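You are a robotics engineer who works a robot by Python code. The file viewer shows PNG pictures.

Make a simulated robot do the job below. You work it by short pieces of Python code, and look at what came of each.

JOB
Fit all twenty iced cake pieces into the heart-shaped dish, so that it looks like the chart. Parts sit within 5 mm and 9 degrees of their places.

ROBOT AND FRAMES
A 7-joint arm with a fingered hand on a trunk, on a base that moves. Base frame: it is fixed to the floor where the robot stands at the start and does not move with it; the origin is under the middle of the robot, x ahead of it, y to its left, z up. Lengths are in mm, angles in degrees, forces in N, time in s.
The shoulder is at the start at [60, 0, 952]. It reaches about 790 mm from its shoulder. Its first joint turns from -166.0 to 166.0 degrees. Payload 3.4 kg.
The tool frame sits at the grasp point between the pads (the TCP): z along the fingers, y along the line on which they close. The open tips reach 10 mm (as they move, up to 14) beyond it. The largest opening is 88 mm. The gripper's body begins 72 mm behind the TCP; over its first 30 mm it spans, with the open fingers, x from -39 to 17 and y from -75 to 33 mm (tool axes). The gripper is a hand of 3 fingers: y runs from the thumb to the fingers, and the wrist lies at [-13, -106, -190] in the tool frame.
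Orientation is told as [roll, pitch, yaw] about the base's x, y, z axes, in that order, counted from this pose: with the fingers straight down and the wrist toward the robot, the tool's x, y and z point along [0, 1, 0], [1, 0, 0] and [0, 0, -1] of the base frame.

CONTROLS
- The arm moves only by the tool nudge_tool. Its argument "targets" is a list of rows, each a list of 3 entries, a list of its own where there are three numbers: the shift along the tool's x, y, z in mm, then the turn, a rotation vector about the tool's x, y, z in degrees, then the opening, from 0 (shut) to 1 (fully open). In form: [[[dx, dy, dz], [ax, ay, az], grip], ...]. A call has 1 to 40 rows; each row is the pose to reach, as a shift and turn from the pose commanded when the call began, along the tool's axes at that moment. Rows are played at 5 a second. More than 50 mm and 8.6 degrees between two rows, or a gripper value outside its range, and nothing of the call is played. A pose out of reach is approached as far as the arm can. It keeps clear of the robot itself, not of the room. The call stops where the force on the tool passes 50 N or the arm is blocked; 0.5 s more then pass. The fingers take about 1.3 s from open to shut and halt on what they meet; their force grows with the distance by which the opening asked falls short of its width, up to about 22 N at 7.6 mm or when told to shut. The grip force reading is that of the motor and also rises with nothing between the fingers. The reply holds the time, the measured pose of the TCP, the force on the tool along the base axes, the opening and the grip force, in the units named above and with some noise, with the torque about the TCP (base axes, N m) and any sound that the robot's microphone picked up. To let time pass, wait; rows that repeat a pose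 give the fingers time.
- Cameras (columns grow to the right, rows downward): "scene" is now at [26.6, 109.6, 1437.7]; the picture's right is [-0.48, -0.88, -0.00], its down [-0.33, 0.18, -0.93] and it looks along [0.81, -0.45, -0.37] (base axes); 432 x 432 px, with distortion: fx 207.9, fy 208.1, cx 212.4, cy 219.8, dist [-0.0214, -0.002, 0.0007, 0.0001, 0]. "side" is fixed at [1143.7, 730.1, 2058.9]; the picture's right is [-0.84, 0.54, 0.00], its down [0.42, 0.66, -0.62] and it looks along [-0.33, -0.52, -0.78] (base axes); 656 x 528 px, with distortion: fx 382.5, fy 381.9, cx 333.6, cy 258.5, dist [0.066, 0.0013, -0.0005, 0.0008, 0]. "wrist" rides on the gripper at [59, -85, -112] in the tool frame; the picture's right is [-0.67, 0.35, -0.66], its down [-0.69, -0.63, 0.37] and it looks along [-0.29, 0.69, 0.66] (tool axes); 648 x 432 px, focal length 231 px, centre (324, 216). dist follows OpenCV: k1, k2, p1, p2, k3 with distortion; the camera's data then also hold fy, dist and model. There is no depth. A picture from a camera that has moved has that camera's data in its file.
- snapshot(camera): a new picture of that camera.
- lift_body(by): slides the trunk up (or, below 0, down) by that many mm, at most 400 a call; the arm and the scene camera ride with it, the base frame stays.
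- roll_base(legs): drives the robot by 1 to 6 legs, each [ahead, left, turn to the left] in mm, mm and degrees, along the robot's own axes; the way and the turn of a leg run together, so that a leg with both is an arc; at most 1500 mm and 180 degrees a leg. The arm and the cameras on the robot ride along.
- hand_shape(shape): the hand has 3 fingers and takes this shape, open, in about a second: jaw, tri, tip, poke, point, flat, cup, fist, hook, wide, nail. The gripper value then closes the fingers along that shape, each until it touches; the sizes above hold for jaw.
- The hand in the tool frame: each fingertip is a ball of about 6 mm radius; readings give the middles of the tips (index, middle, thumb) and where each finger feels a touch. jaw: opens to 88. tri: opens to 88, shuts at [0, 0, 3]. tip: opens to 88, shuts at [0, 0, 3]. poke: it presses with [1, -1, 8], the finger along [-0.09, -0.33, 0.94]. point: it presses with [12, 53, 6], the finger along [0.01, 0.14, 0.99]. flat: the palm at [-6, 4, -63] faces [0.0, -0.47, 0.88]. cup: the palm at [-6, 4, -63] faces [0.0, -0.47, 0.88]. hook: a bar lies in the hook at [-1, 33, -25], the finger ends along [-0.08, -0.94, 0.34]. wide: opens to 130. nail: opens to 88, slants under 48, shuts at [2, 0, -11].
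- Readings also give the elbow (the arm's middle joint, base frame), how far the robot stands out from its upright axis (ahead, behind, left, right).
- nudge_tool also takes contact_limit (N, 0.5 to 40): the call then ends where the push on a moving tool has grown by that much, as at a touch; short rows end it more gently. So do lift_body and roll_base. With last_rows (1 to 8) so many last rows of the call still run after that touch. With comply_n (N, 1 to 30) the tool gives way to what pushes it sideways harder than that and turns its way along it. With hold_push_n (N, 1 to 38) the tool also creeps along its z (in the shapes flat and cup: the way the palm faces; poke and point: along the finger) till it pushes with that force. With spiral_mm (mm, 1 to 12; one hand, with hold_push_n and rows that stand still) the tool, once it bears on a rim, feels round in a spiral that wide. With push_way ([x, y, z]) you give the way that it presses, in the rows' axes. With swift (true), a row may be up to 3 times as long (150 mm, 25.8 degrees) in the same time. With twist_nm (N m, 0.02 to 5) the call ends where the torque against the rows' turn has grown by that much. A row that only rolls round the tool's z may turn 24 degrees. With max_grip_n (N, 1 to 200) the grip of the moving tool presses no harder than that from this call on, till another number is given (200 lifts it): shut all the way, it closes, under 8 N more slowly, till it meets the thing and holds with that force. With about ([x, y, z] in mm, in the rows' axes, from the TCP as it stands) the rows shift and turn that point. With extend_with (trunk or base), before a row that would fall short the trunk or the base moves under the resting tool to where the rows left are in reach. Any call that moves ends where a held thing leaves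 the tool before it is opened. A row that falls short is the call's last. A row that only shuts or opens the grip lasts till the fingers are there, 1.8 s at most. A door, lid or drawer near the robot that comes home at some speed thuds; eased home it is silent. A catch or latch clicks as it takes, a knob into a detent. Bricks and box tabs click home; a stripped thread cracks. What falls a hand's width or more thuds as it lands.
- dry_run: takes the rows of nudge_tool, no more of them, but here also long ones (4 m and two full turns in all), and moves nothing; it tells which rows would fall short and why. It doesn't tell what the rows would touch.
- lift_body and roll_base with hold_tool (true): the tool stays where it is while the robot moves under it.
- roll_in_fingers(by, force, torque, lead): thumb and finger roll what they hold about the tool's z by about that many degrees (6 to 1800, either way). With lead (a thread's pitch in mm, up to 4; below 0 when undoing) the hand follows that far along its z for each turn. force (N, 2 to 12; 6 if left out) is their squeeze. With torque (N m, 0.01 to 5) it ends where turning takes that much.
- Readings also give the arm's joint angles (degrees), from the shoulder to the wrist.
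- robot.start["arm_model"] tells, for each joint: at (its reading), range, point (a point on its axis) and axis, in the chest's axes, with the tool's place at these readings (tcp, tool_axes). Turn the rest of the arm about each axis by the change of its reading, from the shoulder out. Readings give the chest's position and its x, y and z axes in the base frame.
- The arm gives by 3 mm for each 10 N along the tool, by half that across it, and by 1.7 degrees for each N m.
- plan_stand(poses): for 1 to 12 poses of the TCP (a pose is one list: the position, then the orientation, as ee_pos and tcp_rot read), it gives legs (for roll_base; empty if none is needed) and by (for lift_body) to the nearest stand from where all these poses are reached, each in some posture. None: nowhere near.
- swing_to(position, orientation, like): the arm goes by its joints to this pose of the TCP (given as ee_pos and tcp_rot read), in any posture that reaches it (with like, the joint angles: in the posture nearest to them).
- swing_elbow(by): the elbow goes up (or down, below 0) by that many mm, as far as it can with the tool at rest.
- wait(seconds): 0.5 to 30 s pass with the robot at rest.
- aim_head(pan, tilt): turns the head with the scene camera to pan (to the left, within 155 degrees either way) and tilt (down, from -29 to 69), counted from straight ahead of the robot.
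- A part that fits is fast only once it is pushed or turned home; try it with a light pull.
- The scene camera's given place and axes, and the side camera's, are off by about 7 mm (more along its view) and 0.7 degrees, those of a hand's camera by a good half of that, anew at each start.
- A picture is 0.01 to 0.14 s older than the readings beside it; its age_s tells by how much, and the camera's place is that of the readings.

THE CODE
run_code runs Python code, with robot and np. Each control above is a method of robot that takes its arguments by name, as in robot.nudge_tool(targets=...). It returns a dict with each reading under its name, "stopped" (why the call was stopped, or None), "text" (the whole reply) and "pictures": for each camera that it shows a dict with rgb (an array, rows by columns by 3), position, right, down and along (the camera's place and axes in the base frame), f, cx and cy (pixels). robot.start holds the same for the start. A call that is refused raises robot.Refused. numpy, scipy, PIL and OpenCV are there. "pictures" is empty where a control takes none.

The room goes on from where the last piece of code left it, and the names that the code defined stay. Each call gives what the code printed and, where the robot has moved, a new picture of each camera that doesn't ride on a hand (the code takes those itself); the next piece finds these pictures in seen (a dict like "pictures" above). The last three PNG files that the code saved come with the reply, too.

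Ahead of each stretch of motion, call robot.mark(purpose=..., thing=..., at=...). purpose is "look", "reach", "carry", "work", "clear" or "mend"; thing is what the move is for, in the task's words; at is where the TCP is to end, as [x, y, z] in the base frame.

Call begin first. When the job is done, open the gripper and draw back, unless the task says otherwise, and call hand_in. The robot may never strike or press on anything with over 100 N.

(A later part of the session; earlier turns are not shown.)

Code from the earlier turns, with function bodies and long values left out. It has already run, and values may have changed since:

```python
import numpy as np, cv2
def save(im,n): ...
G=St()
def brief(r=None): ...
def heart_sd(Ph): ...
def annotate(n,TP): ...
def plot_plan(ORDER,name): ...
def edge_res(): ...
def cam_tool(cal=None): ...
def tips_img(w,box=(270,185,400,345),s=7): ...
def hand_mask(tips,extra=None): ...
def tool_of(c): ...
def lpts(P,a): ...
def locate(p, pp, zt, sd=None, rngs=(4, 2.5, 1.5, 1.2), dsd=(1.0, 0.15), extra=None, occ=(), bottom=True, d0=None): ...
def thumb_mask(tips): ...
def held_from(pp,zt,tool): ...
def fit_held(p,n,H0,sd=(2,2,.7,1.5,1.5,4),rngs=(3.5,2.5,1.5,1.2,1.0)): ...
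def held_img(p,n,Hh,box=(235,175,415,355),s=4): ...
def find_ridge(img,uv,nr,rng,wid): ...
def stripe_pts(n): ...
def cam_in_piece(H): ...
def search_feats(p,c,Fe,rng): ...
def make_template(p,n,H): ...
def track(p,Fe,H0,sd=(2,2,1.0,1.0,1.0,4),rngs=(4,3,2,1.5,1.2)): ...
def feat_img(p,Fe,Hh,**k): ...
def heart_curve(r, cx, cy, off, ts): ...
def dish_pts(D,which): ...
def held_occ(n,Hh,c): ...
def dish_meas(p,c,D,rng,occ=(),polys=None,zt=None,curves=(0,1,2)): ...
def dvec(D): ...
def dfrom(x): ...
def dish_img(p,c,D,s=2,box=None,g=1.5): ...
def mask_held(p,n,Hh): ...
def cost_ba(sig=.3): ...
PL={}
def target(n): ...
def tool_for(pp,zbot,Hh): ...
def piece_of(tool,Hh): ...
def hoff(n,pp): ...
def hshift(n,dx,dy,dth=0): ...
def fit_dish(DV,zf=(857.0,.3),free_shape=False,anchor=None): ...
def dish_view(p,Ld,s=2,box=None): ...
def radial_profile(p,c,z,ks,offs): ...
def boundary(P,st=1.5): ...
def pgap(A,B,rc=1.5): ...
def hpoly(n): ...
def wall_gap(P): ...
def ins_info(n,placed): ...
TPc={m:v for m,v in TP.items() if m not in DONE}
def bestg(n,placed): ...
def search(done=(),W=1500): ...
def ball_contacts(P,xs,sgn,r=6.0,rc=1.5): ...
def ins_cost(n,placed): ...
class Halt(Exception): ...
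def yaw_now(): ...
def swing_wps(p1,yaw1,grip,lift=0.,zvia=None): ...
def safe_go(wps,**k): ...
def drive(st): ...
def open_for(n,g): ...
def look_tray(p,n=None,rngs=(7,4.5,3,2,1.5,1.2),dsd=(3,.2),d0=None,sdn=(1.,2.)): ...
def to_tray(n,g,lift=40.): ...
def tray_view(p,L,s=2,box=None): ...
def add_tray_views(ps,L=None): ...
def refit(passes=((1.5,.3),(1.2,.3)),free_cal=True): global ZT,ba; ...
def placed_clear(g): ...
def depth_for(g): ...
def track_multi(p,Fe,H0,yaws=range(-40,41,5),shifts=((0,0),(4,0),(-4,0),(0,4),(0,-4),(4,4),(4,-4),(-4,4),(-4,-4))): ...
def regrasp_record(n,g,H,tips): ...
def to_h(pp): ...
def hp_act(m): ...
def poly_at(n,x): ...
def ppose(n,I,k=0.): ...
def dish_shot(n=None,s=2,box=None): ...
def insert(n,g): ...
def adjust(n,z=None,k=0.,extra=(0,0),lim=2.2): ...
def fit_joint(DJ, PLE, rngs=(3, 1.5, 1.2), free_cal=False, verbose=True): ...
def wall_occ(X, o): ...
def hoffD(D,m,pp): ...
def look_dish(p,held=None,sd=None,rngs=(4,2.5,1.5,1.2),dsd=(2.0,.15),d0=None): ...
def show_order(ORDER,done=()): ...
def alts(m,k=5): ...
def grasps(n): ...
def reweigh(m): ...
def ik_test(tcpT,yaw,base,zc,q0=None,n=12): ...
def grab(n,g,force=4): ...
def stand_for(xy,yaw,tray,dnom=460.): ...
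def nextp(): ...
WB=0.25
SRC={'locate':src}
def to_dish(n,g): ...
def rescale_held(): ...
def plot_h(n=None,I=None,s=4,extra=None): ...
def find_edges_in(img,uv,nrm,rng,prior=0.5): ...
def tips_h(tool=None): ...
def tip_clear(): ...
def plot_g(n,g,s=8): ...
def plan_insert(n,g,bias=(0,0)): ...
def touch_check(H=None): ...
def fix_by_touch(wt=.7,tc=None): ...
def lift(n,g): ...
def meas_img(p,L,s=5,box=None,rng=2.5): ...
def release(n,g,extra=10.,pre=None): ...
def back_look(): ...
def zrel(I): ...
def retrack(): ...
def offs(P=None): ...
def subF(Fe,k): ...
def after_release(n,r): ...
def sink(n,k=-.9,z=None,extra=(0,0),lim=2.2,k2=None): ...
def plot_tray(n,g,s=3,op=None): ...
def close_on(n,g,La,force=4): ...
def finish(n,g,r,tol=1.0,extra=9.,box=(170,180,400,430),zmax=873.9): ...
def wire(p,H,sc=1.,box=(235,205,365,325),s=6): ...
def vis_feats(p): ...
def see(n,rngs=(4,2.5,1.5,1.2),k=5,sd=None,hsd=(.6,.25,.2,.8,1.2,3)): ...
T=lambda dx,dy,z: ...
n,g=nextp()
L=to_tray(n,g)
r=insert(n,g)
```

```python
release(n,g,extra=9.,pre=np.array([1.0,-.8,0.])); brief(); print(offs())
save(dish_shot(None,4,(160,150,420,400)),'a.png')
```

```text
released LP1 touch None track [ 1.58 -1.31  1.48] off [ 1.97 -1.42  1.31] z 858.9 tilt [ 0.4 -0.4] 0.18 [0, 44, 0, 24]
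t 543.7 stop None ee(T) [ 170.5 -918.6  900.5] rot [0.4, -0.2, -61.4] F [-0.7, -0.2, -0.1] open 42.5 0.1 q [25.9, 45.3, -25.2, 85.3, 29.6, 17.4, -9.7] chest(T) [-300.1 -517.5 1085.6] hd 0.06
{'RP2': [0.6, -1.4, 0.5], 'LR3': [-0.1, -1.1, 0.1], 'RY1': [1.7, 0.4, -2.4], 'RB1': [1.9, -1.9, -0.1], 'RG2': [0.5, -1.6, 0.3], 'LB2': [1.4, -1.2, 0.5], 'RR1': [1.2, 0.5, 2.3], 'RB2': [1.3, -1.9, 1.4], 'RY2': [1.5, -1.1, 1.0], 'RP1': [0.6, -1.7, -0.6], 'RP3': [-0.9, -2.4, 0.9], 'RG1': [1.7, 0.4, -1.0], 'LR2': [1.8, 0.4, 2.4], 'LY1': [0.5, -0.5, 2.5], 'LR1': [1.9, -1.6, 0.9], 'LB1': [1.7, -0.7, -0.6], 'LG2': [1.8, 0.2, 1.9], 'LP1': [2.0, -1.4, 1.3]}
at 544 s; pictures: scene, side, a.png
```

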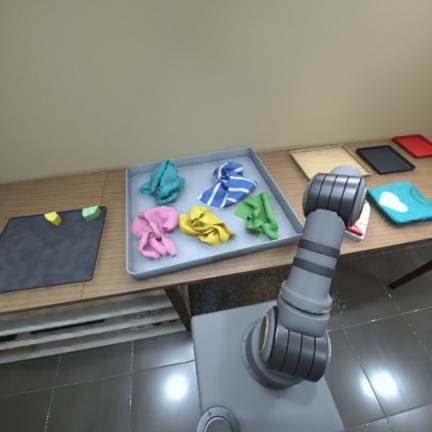

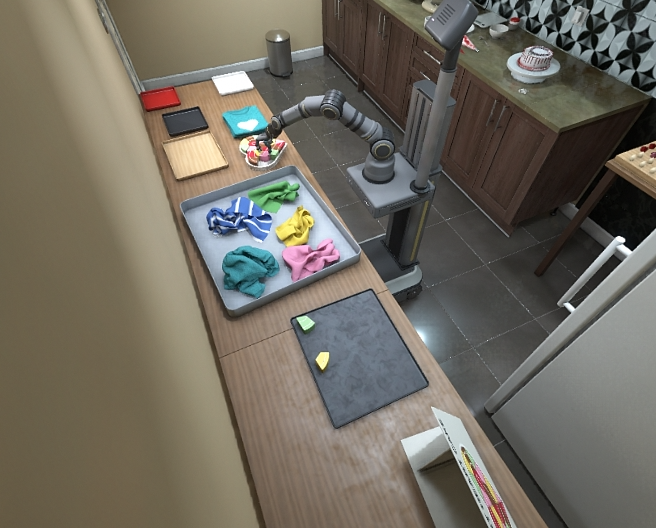

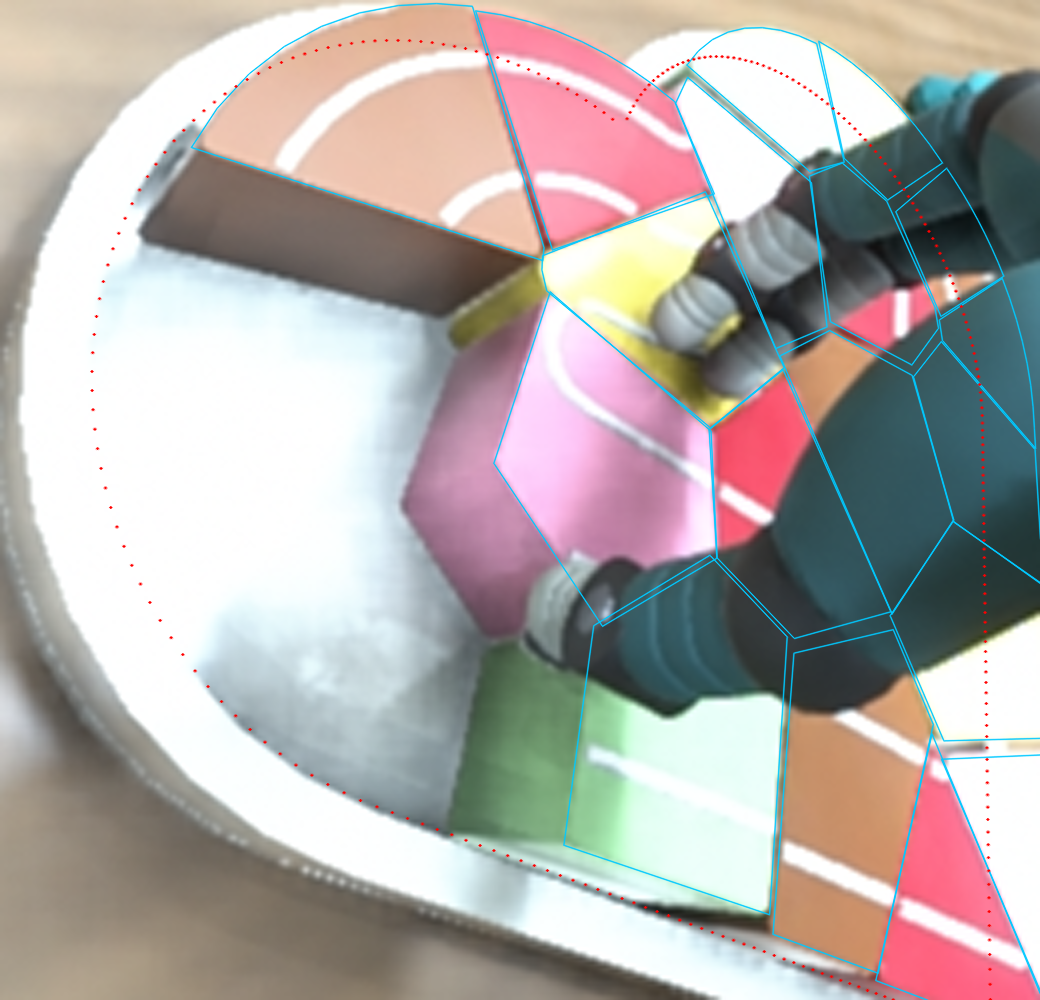

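```python
import inspect
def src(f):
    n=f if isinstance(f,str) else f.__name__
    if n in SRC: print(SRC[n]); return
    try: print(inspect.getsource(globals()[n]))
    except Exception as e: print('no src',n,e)
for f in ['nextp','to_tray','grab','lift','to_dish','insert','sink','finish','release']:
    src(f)
print(list(SRC.keys()))
```

```text
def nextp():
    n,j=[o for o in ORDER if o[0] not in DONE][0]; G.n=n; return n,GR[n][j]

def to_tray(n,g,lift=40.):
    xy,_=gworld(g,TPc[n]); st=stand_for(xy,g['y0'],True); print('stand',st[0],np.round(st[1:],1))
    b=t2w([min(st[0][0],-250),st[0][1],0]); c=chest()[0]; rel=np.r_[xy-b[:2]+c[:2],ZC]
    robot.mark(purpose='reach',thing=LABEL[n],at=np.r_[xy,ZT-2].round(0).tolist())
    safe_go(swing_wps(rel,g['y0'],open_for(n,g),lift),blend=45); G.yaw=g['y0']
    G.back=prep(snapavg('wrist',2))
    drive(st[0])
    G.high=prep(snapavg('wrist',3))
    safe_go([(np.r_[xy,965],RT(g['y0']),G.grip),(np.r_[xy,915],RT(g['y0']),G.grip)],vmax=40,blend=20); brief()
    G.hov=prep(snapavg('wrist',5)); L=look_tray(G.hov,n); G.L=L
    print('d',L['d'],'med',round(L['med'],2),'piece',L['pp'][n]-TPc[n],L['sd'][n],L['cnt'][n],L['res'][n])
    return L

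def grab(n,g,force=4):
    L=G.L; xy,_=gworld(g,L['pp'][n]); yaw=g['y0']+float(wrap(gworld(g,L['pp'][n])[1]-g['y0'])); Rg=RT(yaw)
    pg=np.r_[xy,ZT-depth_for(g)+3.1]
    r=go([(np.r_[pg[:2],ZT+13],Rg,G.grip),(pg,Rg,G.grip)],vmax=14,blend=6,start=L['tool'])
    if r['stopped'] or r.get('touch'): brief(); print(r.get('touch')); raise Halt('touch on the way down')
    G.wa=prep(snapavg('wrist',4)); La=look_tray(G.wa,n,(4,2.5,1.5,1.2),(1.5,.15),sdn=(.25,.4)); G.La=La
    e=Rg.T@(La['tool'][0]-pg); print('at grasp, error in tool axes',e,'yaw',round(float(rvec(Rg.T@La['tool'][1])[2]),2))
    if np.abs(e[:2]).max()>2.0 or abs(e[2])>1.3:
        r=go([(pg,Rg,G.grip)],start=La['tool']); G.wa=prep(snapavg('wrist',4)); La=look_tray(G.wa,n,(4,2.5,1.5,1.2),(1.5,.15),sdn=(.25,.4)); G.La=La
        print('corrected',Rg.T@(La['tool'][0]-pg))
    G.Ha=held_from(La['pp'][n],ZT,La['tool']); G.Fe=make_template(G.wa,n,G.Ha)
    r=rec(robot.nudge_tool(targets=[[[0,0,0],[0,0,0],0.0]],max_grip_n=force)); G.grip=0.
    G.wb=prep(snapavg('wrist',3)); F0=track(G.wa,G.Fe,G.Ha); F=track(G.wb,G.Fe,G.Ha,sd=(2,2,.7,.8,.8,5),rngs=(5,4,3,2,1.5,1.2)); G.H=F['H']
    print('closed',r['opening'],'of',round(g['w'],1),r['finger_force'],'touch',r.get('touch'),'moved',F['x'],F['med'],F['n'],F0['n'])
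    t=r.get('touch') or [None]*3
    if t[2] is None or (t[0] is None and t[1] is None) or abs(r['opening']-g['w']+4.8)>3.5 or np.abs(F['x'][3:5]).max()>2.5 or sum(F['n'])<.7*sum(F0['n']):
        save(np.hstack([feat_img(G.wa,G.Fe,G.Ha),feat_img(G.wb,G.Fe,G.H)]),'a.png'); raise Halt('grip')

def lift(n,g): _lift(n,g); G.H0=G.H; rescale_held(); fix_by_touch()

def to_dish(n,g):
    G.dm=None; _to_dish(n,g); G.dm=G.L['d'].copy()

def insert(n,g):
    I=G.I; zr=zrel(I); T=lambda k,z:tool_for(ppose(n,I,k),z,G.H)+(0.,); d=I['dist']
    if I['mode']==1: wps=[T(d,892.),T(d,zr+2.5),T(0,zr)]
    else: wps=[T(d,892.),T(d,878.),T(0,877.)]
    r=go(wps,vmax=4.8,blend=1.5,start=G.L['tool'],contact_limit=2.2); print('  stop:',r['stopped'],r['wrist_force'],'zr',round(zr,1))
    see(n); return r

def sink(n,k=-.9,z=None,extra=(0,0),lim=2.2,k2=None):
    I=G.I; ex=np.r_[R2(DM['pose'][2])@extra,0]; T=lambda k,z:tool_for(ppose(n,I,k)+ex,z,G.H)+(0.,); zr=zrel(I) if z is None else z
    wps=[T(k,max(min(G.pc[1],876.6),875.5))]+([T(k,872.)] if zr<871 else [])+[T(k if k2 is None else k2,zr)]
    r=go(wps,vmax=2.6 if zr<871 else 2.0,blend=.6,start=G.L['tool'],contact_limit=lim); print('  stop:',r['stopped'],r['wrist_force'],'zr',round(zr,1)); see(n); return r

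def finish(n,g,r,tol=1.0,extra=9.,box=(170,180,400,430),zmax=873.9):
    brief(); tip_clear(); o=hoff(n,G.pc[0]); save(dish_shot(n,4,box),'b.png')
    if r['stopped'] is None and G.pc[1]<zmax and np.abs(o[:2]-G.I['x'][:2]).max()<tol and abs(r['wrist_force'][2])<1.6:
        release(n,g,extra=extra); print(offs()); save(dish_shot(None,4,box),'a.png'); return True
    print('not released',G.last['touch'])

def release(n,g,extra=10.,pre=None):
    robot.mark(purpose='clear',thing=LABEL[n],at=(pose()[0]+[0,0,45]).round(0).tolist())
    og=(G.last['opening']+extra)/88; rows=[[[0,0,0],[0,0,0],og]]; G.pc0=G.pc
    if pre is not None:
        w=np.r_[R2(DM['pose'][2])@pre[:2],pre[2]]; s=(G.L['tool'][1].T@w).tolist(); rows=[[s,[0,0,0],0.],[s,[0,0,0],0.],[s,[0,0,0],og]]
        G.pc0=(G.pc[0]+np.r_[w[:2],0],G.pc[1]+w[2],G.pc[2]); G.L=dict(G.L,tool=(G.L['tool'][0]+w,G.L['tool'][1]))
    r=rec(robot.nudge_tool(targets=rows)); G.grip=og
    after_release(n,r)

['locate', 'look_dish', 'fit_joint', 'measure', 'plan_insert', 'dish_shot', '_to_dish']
at 544 s; pictures: none, as the robot has not moved
```

```python
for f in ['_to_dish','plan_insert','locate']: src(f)
n,g=nextp(); print(n,{k:(v if not hasattr(v,'shape') else v.round(1)) for k,v in g.items()})
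im=plot_tray(n,g); alts(n,6); alts('LY2',6)
save(plot_g(n,g,5),'c.png')
save(dish_shot(None,2),'a.png')
print(offs())
```

```text
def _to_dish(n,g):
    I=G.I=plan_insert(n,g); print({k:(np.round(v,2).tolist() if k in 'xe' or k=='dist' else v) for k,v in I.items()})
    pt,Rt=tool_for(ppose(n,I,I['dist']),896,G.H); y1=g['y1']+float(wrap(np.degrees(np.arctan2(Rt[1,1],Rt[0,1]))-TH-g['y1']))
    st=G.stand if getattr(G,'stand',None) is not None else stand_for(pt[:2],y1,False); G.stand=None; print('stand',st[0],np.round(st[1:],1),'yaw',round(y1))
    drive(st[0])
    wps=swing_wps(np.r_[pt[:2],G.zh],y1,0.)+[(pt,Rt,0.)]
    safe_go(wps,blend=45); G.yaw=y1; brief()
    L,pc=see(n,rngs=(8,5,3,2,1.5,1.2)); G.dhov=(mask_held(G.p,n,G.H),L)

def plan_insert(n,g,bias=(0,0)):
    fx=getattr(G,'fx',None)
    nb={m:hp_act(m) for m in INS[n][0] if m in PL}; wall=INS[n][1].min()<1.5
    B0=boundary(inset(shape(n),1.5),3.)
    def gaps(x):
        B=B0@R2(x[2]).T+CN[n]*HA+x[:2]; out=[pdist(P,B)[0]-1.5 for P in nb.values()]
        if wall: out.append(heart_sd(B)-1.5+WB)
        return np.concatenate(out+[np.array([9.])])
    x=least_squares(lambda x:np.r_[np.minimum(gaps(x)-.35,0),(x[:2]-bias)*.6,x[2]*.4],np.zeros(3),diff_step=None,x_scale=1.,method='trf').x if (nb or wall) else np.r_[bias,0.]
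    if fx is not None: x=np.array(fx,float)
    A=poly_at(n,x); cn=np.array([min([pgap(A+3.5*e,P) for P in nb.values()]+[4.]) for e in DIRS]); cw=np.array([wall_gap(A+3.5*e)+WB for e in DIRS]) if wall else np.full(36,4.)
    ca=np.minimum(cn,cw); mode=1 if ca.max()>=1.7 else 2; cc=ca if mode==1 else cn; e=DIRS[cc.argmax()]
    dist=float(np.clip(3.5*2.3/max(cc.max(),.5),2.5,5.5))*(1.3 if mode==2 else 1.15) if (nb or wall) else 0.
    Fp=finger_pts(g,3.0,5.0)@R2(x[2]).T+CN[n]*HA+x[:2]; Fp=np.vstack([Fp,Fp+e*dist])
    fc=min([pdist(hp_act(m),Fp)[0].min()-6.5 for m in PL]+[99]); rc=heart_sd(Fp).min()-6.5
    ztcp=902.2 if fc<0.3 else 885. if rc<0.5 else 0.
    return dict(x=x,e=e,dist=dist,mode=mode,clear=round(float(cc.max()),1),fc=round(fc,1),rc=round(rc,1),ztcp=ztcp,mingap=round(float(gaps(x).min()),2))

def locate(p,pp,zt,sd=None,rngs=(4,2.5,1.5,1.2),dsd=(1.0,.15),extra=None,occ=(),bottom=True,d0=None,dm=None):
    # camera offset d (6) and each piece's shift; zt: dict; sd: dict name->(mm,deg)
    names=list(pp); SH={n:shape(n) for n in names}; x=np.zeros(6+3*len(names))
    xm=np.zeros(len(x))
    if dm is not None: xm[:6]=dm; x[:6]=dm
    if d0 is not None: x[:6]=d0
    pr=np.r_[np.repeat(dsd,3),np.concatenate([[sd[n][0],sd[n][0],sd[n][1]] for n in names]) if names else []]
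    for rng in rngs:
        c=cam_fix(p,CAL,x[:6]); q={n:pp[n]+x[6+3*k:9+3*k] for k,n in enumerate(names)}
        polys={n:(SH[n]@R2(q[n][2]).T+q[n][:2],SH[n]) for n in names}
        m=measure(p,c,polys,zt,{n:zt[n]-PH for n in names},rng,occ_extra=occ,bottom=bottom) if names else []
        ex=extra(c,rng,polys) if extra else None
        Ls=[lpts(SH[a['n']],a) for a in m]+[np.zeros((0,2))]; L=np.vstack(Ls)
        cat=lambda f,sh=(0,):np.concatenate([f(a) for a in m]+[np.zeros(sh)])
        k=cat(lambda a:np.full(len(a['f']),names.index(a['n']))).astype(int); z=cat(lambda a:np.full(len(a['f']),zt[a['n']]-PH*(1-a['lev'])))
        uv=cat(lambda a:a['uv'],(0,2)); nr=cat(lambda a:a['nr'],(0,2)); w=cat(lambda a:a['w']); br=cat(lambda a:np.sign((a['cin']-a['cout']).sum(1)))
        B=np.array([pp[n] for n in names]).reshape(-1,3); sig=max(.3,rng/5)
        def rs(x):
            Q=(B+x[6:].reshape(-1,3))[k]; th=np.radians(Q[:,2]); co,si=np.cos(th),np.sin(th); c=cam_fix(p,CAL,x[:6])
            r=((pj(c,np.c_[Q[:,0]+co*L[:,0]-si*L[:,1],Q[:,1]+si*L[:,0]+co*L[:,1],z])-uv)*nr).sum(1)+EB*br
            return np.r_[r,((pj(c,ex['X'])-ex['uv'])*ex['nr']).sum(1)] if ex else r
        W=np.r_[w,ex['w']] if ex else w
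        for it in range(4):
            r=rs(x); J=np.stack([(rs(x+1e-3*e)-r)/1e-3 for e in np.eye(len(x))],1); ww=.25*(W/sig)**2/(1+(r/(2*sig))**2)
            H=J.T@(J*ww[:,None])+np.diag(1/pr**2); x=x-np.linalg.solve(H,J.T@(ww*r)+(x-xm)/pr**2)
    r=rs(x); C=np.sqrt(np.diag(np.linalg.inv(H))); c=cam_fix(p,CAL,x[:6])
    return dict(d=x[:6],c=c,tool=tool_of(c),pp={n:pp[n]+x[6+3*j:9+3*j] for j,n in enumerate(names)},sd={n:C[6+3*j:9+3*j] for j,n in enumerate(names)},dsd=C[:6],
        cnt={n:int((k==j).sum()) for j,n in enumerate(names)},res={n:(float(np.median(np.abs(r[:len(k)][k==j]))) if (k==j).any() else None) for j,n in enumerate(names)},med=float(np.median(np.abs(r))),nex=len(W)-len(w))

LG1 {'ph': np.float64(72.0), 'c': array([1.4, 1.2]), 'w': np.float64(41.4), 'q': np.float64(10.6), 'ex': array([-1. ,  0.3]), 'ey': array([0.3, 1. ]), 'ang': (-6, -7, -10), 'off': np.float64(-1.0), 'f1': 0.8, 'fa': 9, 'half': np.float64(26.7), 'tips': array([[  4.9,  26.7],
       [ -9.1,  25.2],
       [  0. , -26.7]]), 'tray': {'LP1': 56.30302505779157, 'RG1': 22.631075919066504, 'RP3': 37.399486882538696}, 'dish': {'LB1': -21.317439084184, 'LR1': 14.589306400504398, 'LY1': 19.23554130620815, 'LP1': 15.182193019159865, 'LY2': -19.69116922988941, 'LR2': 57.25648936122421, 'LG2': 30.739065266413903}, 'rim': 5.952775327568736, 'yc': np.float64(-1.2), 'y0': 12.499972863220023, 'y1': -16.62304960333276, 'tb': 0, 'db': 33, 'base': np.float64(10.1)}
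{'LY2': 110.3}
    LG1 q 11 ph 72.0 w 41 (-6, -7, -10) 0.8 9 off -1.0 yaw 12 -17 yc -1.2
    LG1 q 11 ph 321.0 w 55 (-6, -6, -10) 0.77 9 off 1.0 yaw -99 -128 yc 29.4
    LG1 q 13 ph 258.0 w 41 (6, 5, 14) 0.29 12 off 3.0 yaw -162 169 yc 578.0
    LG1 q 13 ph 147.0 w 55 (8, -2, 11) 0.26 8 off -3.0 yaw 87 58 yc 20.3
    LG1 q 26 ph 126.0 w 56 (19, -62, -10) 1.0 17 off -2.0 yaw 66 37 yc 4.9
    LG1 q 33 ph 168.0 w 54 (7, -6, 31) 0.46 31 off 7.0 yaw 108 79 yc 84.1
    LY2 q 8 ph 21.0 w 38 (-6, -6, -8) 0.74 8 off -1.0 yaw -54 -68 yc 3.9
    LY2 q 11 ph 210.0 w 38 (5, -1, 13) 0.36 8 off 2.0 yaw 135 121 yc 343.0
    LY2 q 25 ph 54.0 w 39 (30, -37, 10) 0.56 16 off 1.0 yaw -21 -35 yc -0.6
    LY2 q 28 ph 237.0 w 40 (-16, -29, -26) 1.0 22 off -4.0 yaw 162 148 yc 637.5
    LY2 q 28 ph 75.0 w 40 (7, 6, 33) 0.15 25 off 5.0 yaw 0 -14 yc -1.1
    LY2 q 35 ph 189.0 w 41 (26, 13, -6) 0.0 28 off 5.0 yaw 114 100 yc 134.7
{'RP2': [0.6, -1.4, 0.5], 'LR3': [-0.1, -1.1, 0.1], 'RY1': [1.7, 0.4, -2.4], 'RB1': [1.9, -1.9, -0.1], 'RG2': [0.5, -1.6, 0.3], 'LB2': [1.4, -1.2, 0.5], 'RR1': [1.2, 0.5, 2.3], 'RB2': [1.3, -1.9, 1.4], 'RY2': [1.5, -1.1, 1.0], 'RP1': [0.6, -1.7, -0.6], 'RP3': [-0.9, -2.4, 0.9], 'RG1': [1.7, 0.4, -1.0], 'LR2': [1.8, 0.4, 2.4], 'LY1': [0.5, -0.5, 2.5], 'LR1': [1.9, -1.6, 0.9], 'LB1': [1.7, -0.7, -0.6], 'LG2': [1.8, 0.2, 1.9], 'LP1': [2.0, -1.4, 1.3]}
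at 544 s; pictures: c.png, a.png
```

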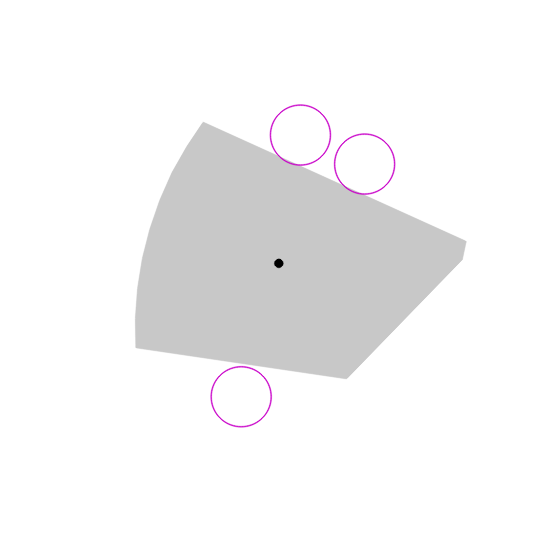

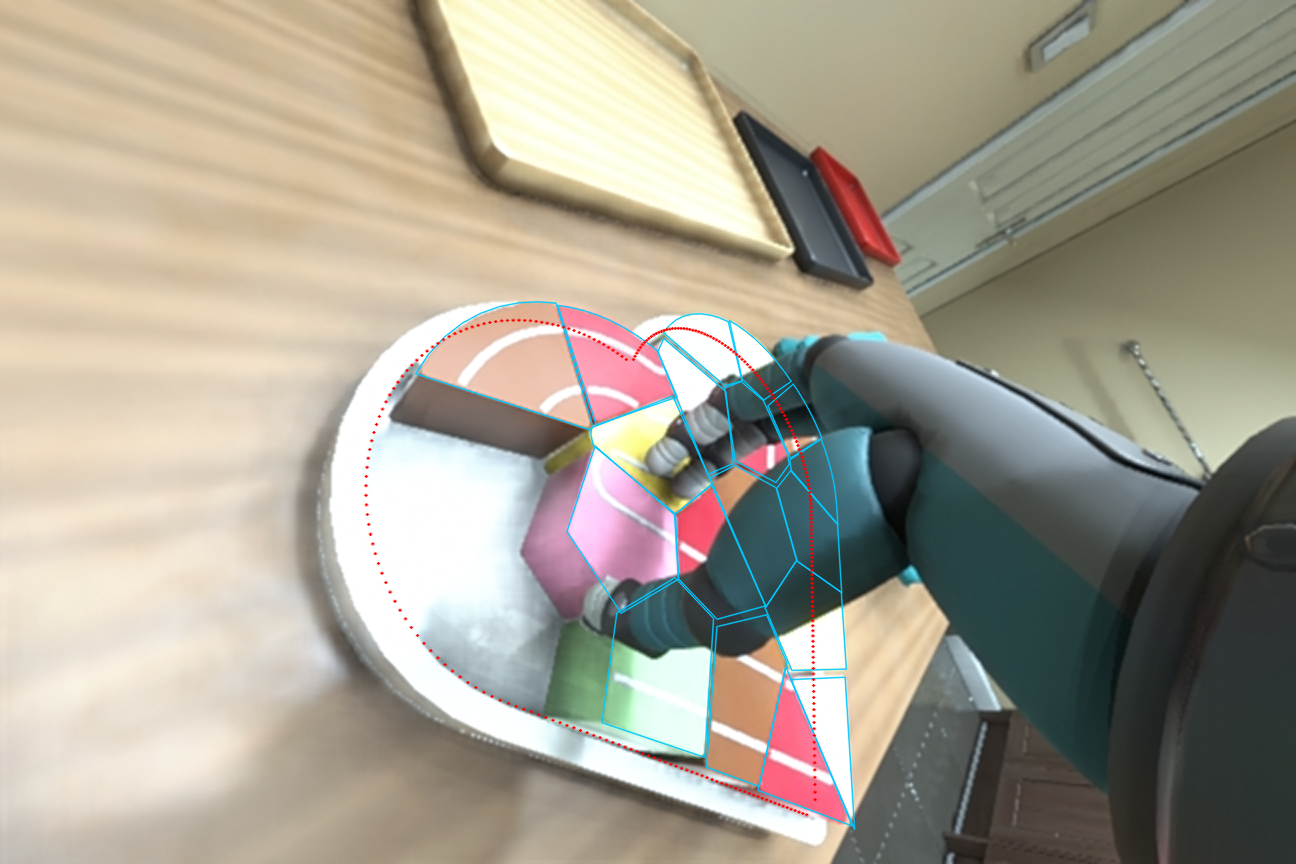

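```python
L=to_tray(n,g); save(tray_view(G.hov,L),'a.png')
```

```text
stand [-252.   -176.31] [469.5  21.   -8.5  -0.9]
t 552.6 stop None ee(T) [347.8  29.3 916.3] rot [0.1, 0.0, 5.0] F [-0.4, -0.2, -0.6] open 50.2 0.0 q [-32.3, 41.7, -15.0, 84.7, 9.3, 18.1, 4.1] chest(T) [-250.5 -177.6 1085. ] hd -0.07
d [-1.06 -0.95  0.79  0.1   0.01 -0.04] med 0.11 piece [-0.5  -0.32  0.09] [0.51 0.33 0.31] 87 0.11858199835413394
at 553 s; pictures: scene, side, a.png
```

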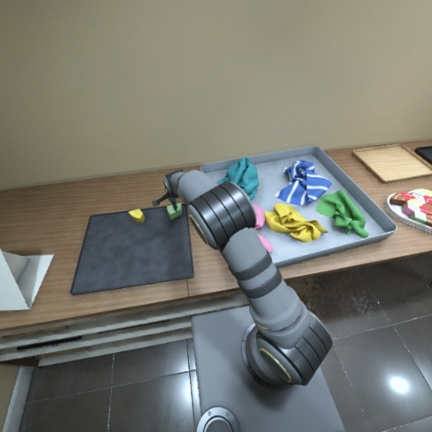

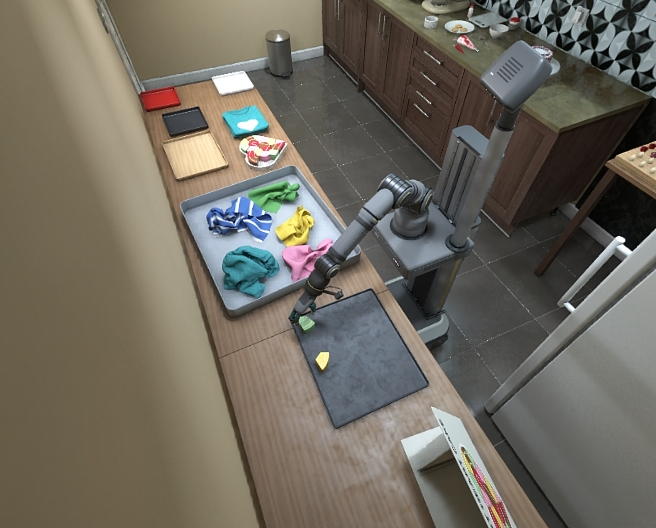

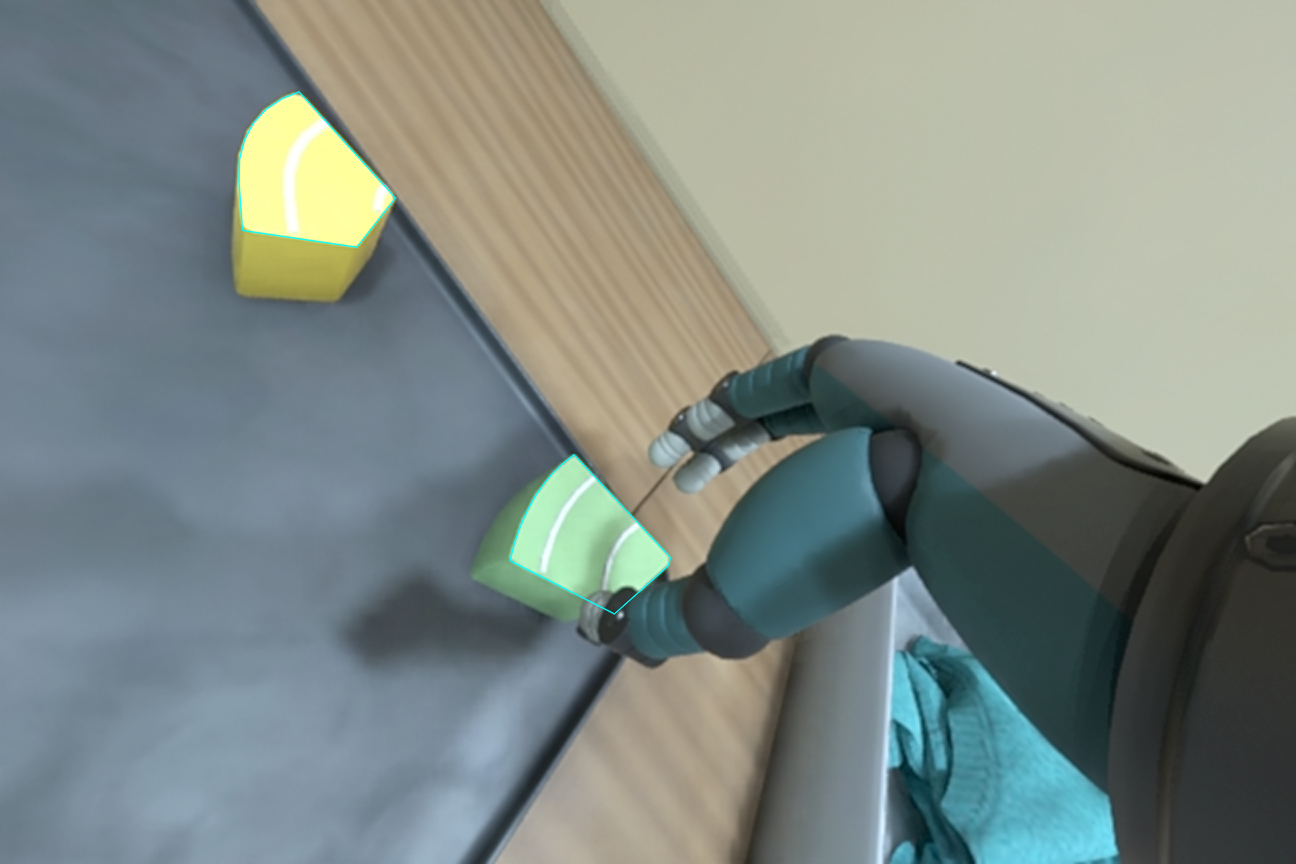

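```python
TPc['LY2']=L['pp']['LY2']*0+TPc['LY2']
grab(n,g); lift(n,g)
```

```text
at grasp, error in tool axes [-0.74 -0.41  1.29] yaw -0.29
closed 35.3 of 41.4 4.3 touch [[5.5, 19.1, 3.7], [-8.5, 16.1, 3.3], [1.1, -21.3, 2.9]] moved [ 0.31 -2.35 -0.35 -0.23 -0.28  0.23] 0.12 [45, 49, 13, 40] [44, 62, 13, 42]
lifted 34.2 4.4 [ 0.34 -0.15  0.11  0.44 -1.49 -0.25] 0.14 [43, 49, 13, 40] tilt [1.68 0.25] top z in tool -3.7
touch [(-0.61, -7.8), (-0.69, -6.8), (-0.62, -5.5)] shift -0.01
at 557 s; pictures: scene, side, a.png
```

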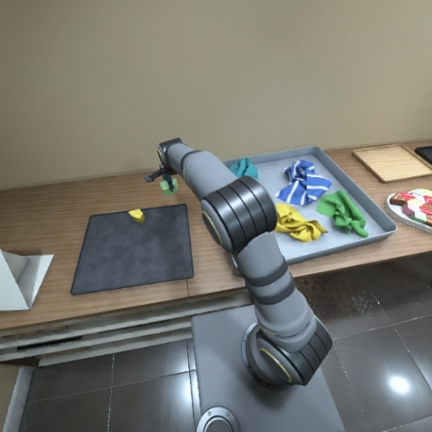

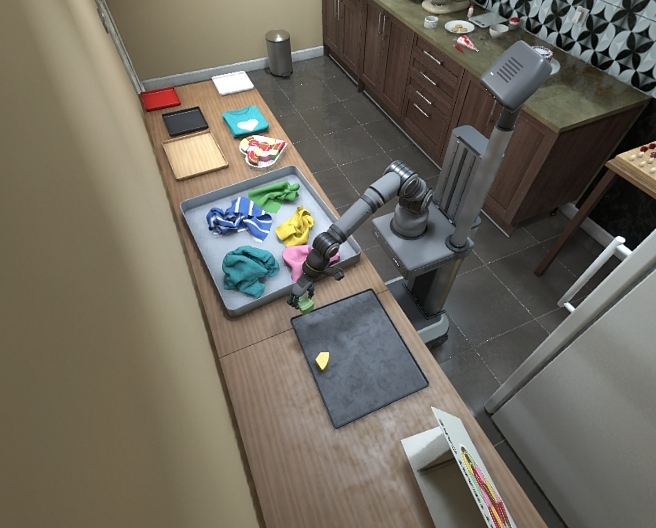

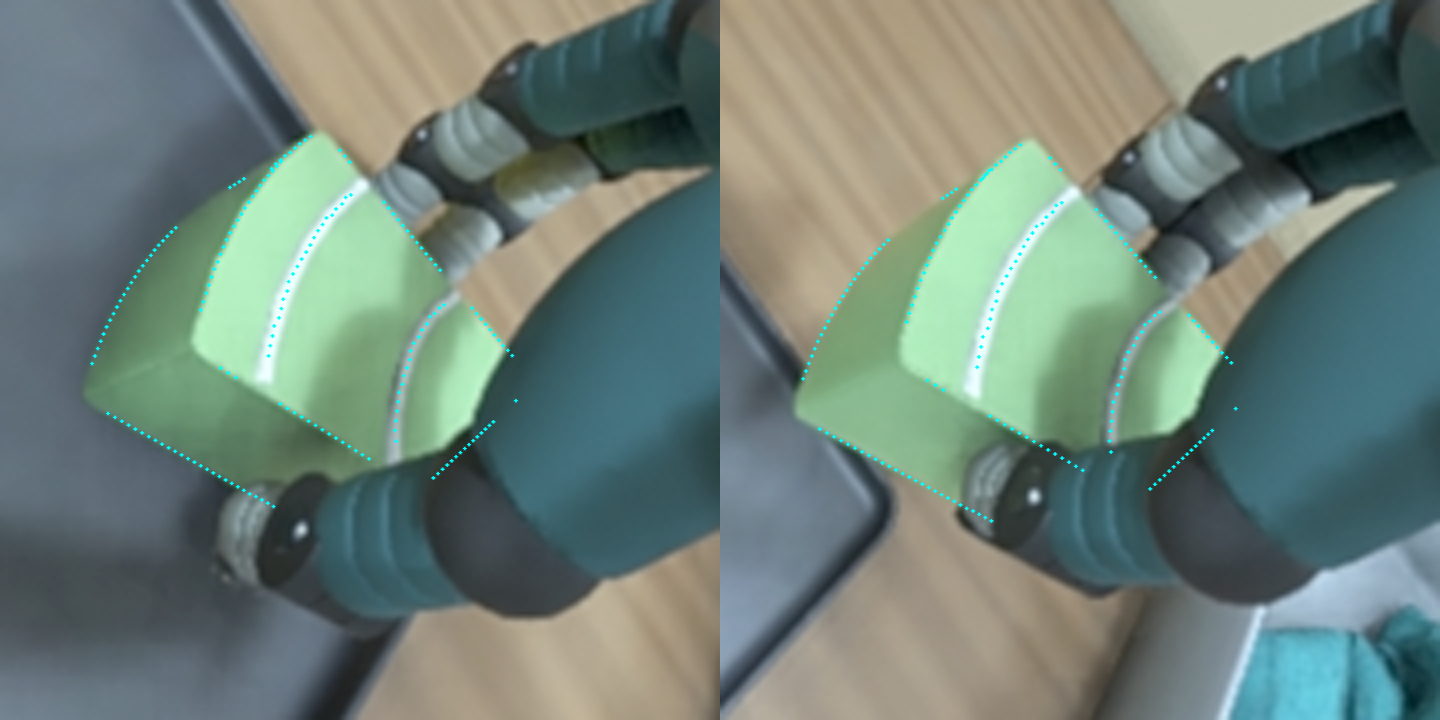

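```python
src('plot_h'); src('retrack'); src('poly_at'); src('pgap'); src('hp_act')
def show_gaps(n,x,others={}):
    A=poly_at(n,np.array(x,float)); out={m:round(pgap(A,hp_act(m)),2) for m in PL if m!=n and pgap(A,hp_act(m))<8}
    out.update({m:round(pgap(A,poly_at(m,np.array(xx,float))),2) for m,xx in others.items()}); out['wall']=round(wall_gap(A),2); return out
for x in [(0,0,0),(1,0,0),(1,0.5,0),(1.2,0,0),(1,-.5,0),(0.5,0,0),(1,0,-1),(1,0,1)]:
    print(x,show_gaps('LG1',x,{'LY2':(0.5,-.3,0)}))
for x in [(0,0,0),(.5,-.3,0),(1,0,0),(0,-.5,0)]:
    print(x,show_gaps('LY2',x))
print(WB)
I=plan_insert(n,g); print(I)
```

```text
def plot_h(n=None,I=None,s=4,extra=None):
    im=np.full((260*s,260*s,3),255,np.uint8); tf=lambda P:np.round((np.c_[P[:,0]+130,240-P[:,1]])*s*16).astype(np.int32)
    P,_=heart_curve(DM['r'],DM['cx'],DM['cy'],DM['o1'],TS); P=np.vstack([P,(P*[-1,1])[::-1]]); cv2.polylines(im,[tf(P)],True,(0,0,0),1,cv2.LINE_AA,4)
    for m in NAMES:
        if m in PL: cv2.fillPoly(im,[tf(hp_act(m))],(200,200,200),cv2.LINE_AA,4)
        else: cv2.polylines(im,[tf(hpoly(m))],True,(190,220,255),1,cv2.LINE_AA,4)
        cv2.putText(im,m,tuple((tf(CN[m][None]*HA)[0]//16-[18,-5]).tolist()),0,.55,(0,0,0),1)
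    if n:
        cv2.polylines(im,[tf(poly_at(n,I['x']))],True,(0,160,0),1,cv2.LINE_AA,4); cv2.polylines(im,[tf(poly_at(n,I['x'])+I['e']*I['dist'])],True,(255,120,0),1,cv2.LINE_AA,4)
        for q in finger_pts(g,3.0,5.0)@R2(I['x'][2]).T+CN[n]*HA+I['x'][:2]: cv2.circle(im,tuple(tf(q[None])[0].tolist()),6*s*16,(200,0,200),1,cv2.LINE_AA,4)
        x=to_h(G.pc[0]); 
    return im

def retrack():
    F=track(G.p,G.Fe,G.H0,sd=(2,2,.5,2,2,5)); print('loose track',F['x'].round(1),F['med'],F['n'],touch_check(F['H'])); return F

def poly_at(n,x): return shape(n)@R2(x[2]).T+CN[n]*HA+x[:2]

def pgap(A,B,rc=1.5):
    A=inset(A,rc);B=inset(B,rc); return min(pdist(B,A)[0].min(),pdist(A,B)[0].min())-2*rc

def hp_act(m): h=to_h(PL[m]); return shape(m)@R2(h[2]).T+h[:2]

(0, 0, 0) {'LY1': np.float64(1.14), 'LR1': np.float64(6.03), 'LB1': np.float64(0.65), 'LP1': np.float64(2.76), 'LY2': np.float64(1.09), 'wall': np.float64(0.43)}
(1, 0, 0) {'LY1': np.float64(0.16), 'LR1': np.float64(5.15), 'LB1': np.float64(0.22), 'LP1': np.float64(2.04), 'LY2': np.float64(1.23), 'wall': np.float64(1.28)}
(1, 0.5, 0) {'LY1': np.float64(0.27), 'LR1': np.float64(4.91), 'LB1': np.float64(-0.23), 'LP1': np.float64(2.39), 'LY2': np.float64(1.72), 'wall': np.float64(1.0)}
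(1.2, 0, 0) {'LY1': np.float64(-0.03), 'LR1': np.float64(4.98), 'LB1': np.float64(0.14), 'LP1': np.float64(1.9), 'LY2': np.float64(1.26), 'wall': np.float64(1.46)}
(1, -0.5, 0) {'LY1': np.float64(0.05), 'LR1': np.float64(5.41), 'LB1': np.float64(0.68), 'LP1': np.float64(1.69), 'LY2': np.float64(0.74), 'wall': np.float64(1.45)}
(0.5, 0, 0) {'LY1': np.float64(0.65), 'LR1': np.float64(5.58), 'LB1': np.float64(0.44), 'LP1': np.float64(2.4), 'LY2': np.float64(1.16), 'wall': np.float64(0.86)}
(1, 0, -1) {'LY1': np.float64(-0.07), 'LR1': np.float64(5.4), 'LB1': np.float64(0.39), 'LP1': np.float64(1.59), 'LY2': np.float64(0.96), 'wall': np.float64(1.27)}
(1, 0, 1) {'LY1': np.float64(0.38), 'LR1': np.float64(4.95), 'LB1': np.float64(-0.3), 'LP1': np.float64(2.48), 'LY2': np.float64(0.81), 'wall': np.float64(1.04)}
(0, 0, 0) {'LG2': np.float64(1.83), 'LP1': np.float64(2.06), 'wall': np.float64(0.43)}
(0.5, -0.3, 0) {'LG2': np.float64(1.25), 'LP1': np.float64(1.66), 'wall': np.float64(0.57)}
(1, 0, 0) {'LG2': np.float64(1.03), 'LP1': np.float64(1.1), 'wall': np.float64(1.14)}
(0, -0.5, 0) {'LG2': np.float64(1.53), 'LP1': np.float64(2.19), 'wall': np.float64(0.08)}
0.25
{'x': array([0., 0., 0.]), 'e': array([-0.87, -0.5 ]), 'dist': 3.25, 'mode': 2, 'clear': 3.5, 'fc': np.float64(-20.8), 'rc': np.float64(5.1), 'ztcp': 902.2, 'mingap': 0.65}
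at 557 s; pictures: none, as the robot has not moved
```

```python
G.fx=(.5,0,0); to_dish(n,g); G.fx=None; retrack(); save(plot_h(n,G.I),'c.png'); save(dish_shot(n,2),'a.png')
```

```text
{'x': [0.5, 0.0, 0.0], 'e': [-0.87, -0.5], 'dist': 3.25, 'mode': 2, 'clear': 3.3, 'fc': np.float64(-21.0), 'rc': np.float64(5.5), 'ztcp': 902.2, 'mingap': 0.44}
stand [-342.   -593.74] [464.4 -35.7  19.5  -1.1] yaw -16
t 564.1 stop None ee(T) [ 200.7 -883.3  922.5] rot [1.3, -0.2, -23.8] F [0.4, -0.2, -0.1] open 32.9 3.7 q [32.7, 39.6, -5.5, 86.1, 41.4, 24.3, -52.2] chest(T) [-341.  -594.  1084.4] hd 0.33
  held [ 0.5  0.   0.1 -0.8 -0.9  0.6] 0.16 [44, 49, 11, 40] | dish d [ 1.2  0.9 -0.3] 0.18 49 | off [-1.1  -1.1  -1.09] z 895.7 tilt [-0.2  1.4] {'RR1': [0.1, -0.6, 0.4]}
loose track [ 0.5  0.1  0.2 -0.9 -0.9  0.5] 0.15 [44, 49, 11, 40] [(-0.83, -7.5), (-0.58, -7.3), (-0.37, -6.5)]
at 564 s; pictures: scene, side, c.png, a.png
```

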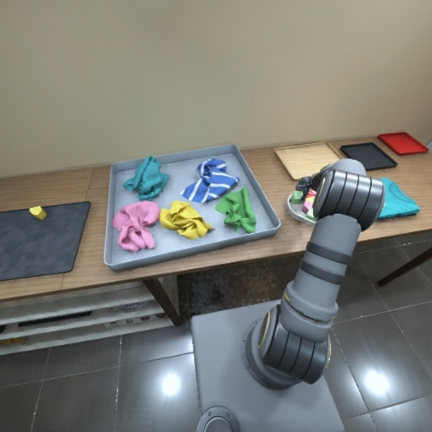

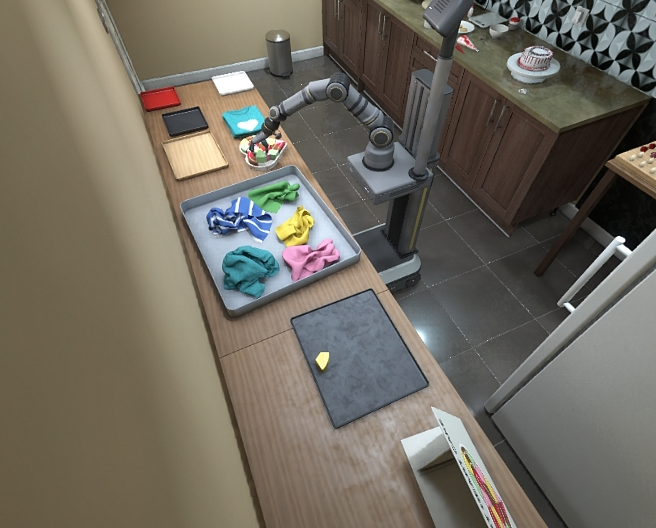

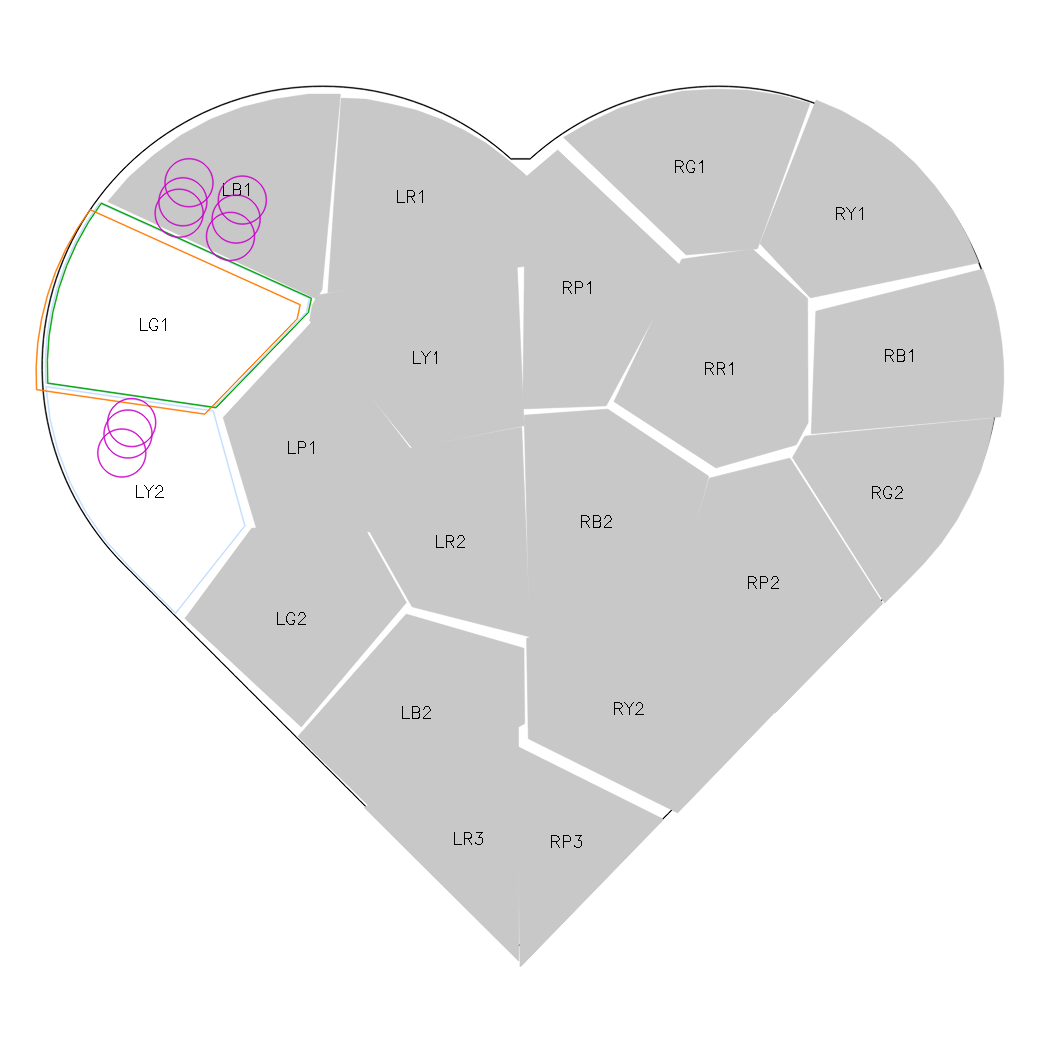

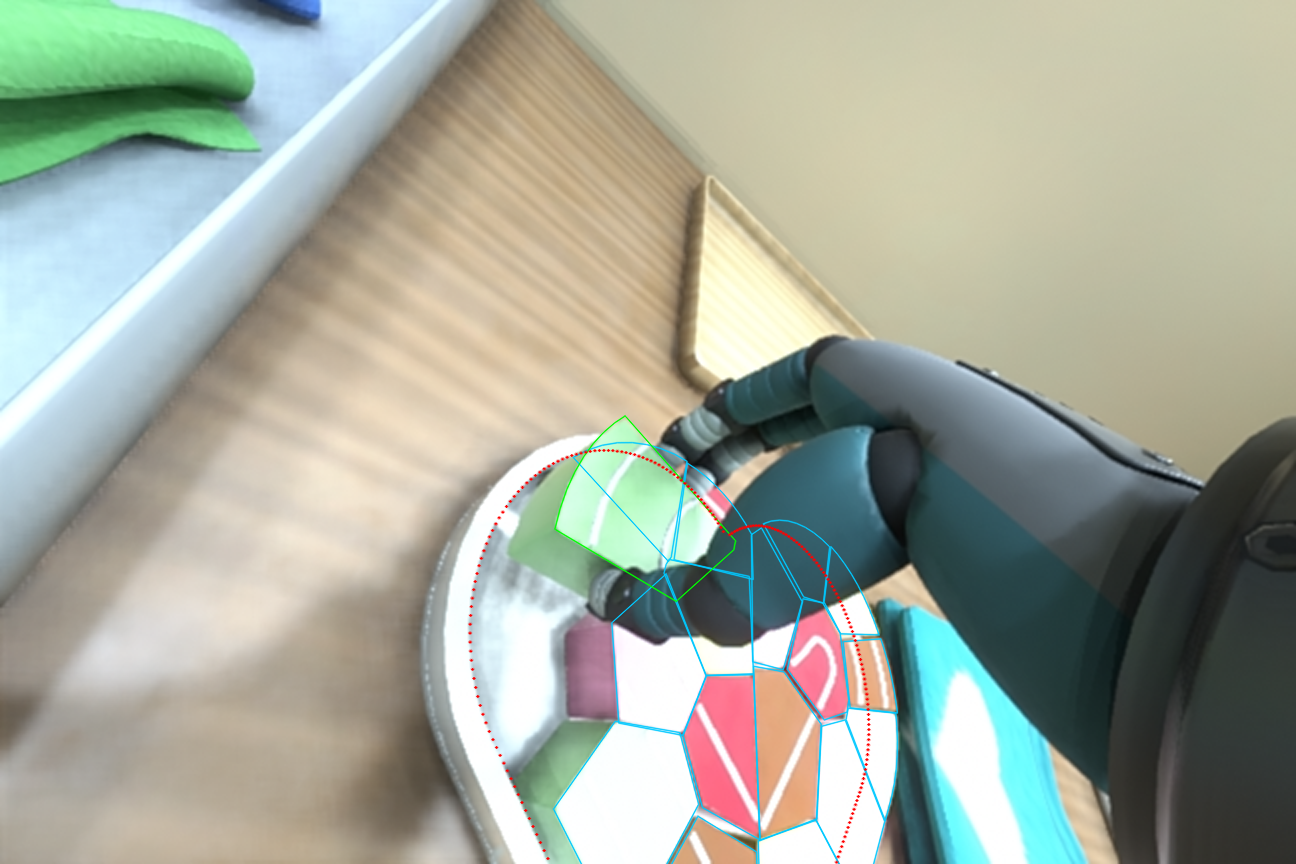

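```python
G.H0=G.H; r=insert(n,g); brief(); tip_clear(); save(dish_shot(n,4,(170,180,400,430)),'a.png')
```

```text
stop: None [-0.8, 0.2, -0.1] zr 875.5
  held [-0.   0.1  0.1 -0.1 -0.3 -0.1] 0.2 [41, 47, 9, 40] | dish d [ 1.9 -0.1  0.5] 0.18 49 | off [-0.53 -0.36  0.41] z 877.2 tilt [-0.1  0.3] {}
t 565.9 stop None ee(T) [ 201.7 -884.   902.6] rot [2.7, 0.4, -22.3] F [-0.8, 0.2, -0.1] open 32.9 3.8 q [35.3, 42.8, -3.0, 84.1, 42.7, 25.1, -55.2] chest(T) [-341.  -594.1 1084.4] hd 0.33
index [-85.  184.5] z 899.3 {'LB1': -8.9} wall 19.0
middle [-72.4 179.4] z 900.4 {'LB1': -9.6} wall 31.1
thumb [-95.5 136.9] z 900.5 {} wall 22.4
at 566 s; pictures: scene, side, a.png
```

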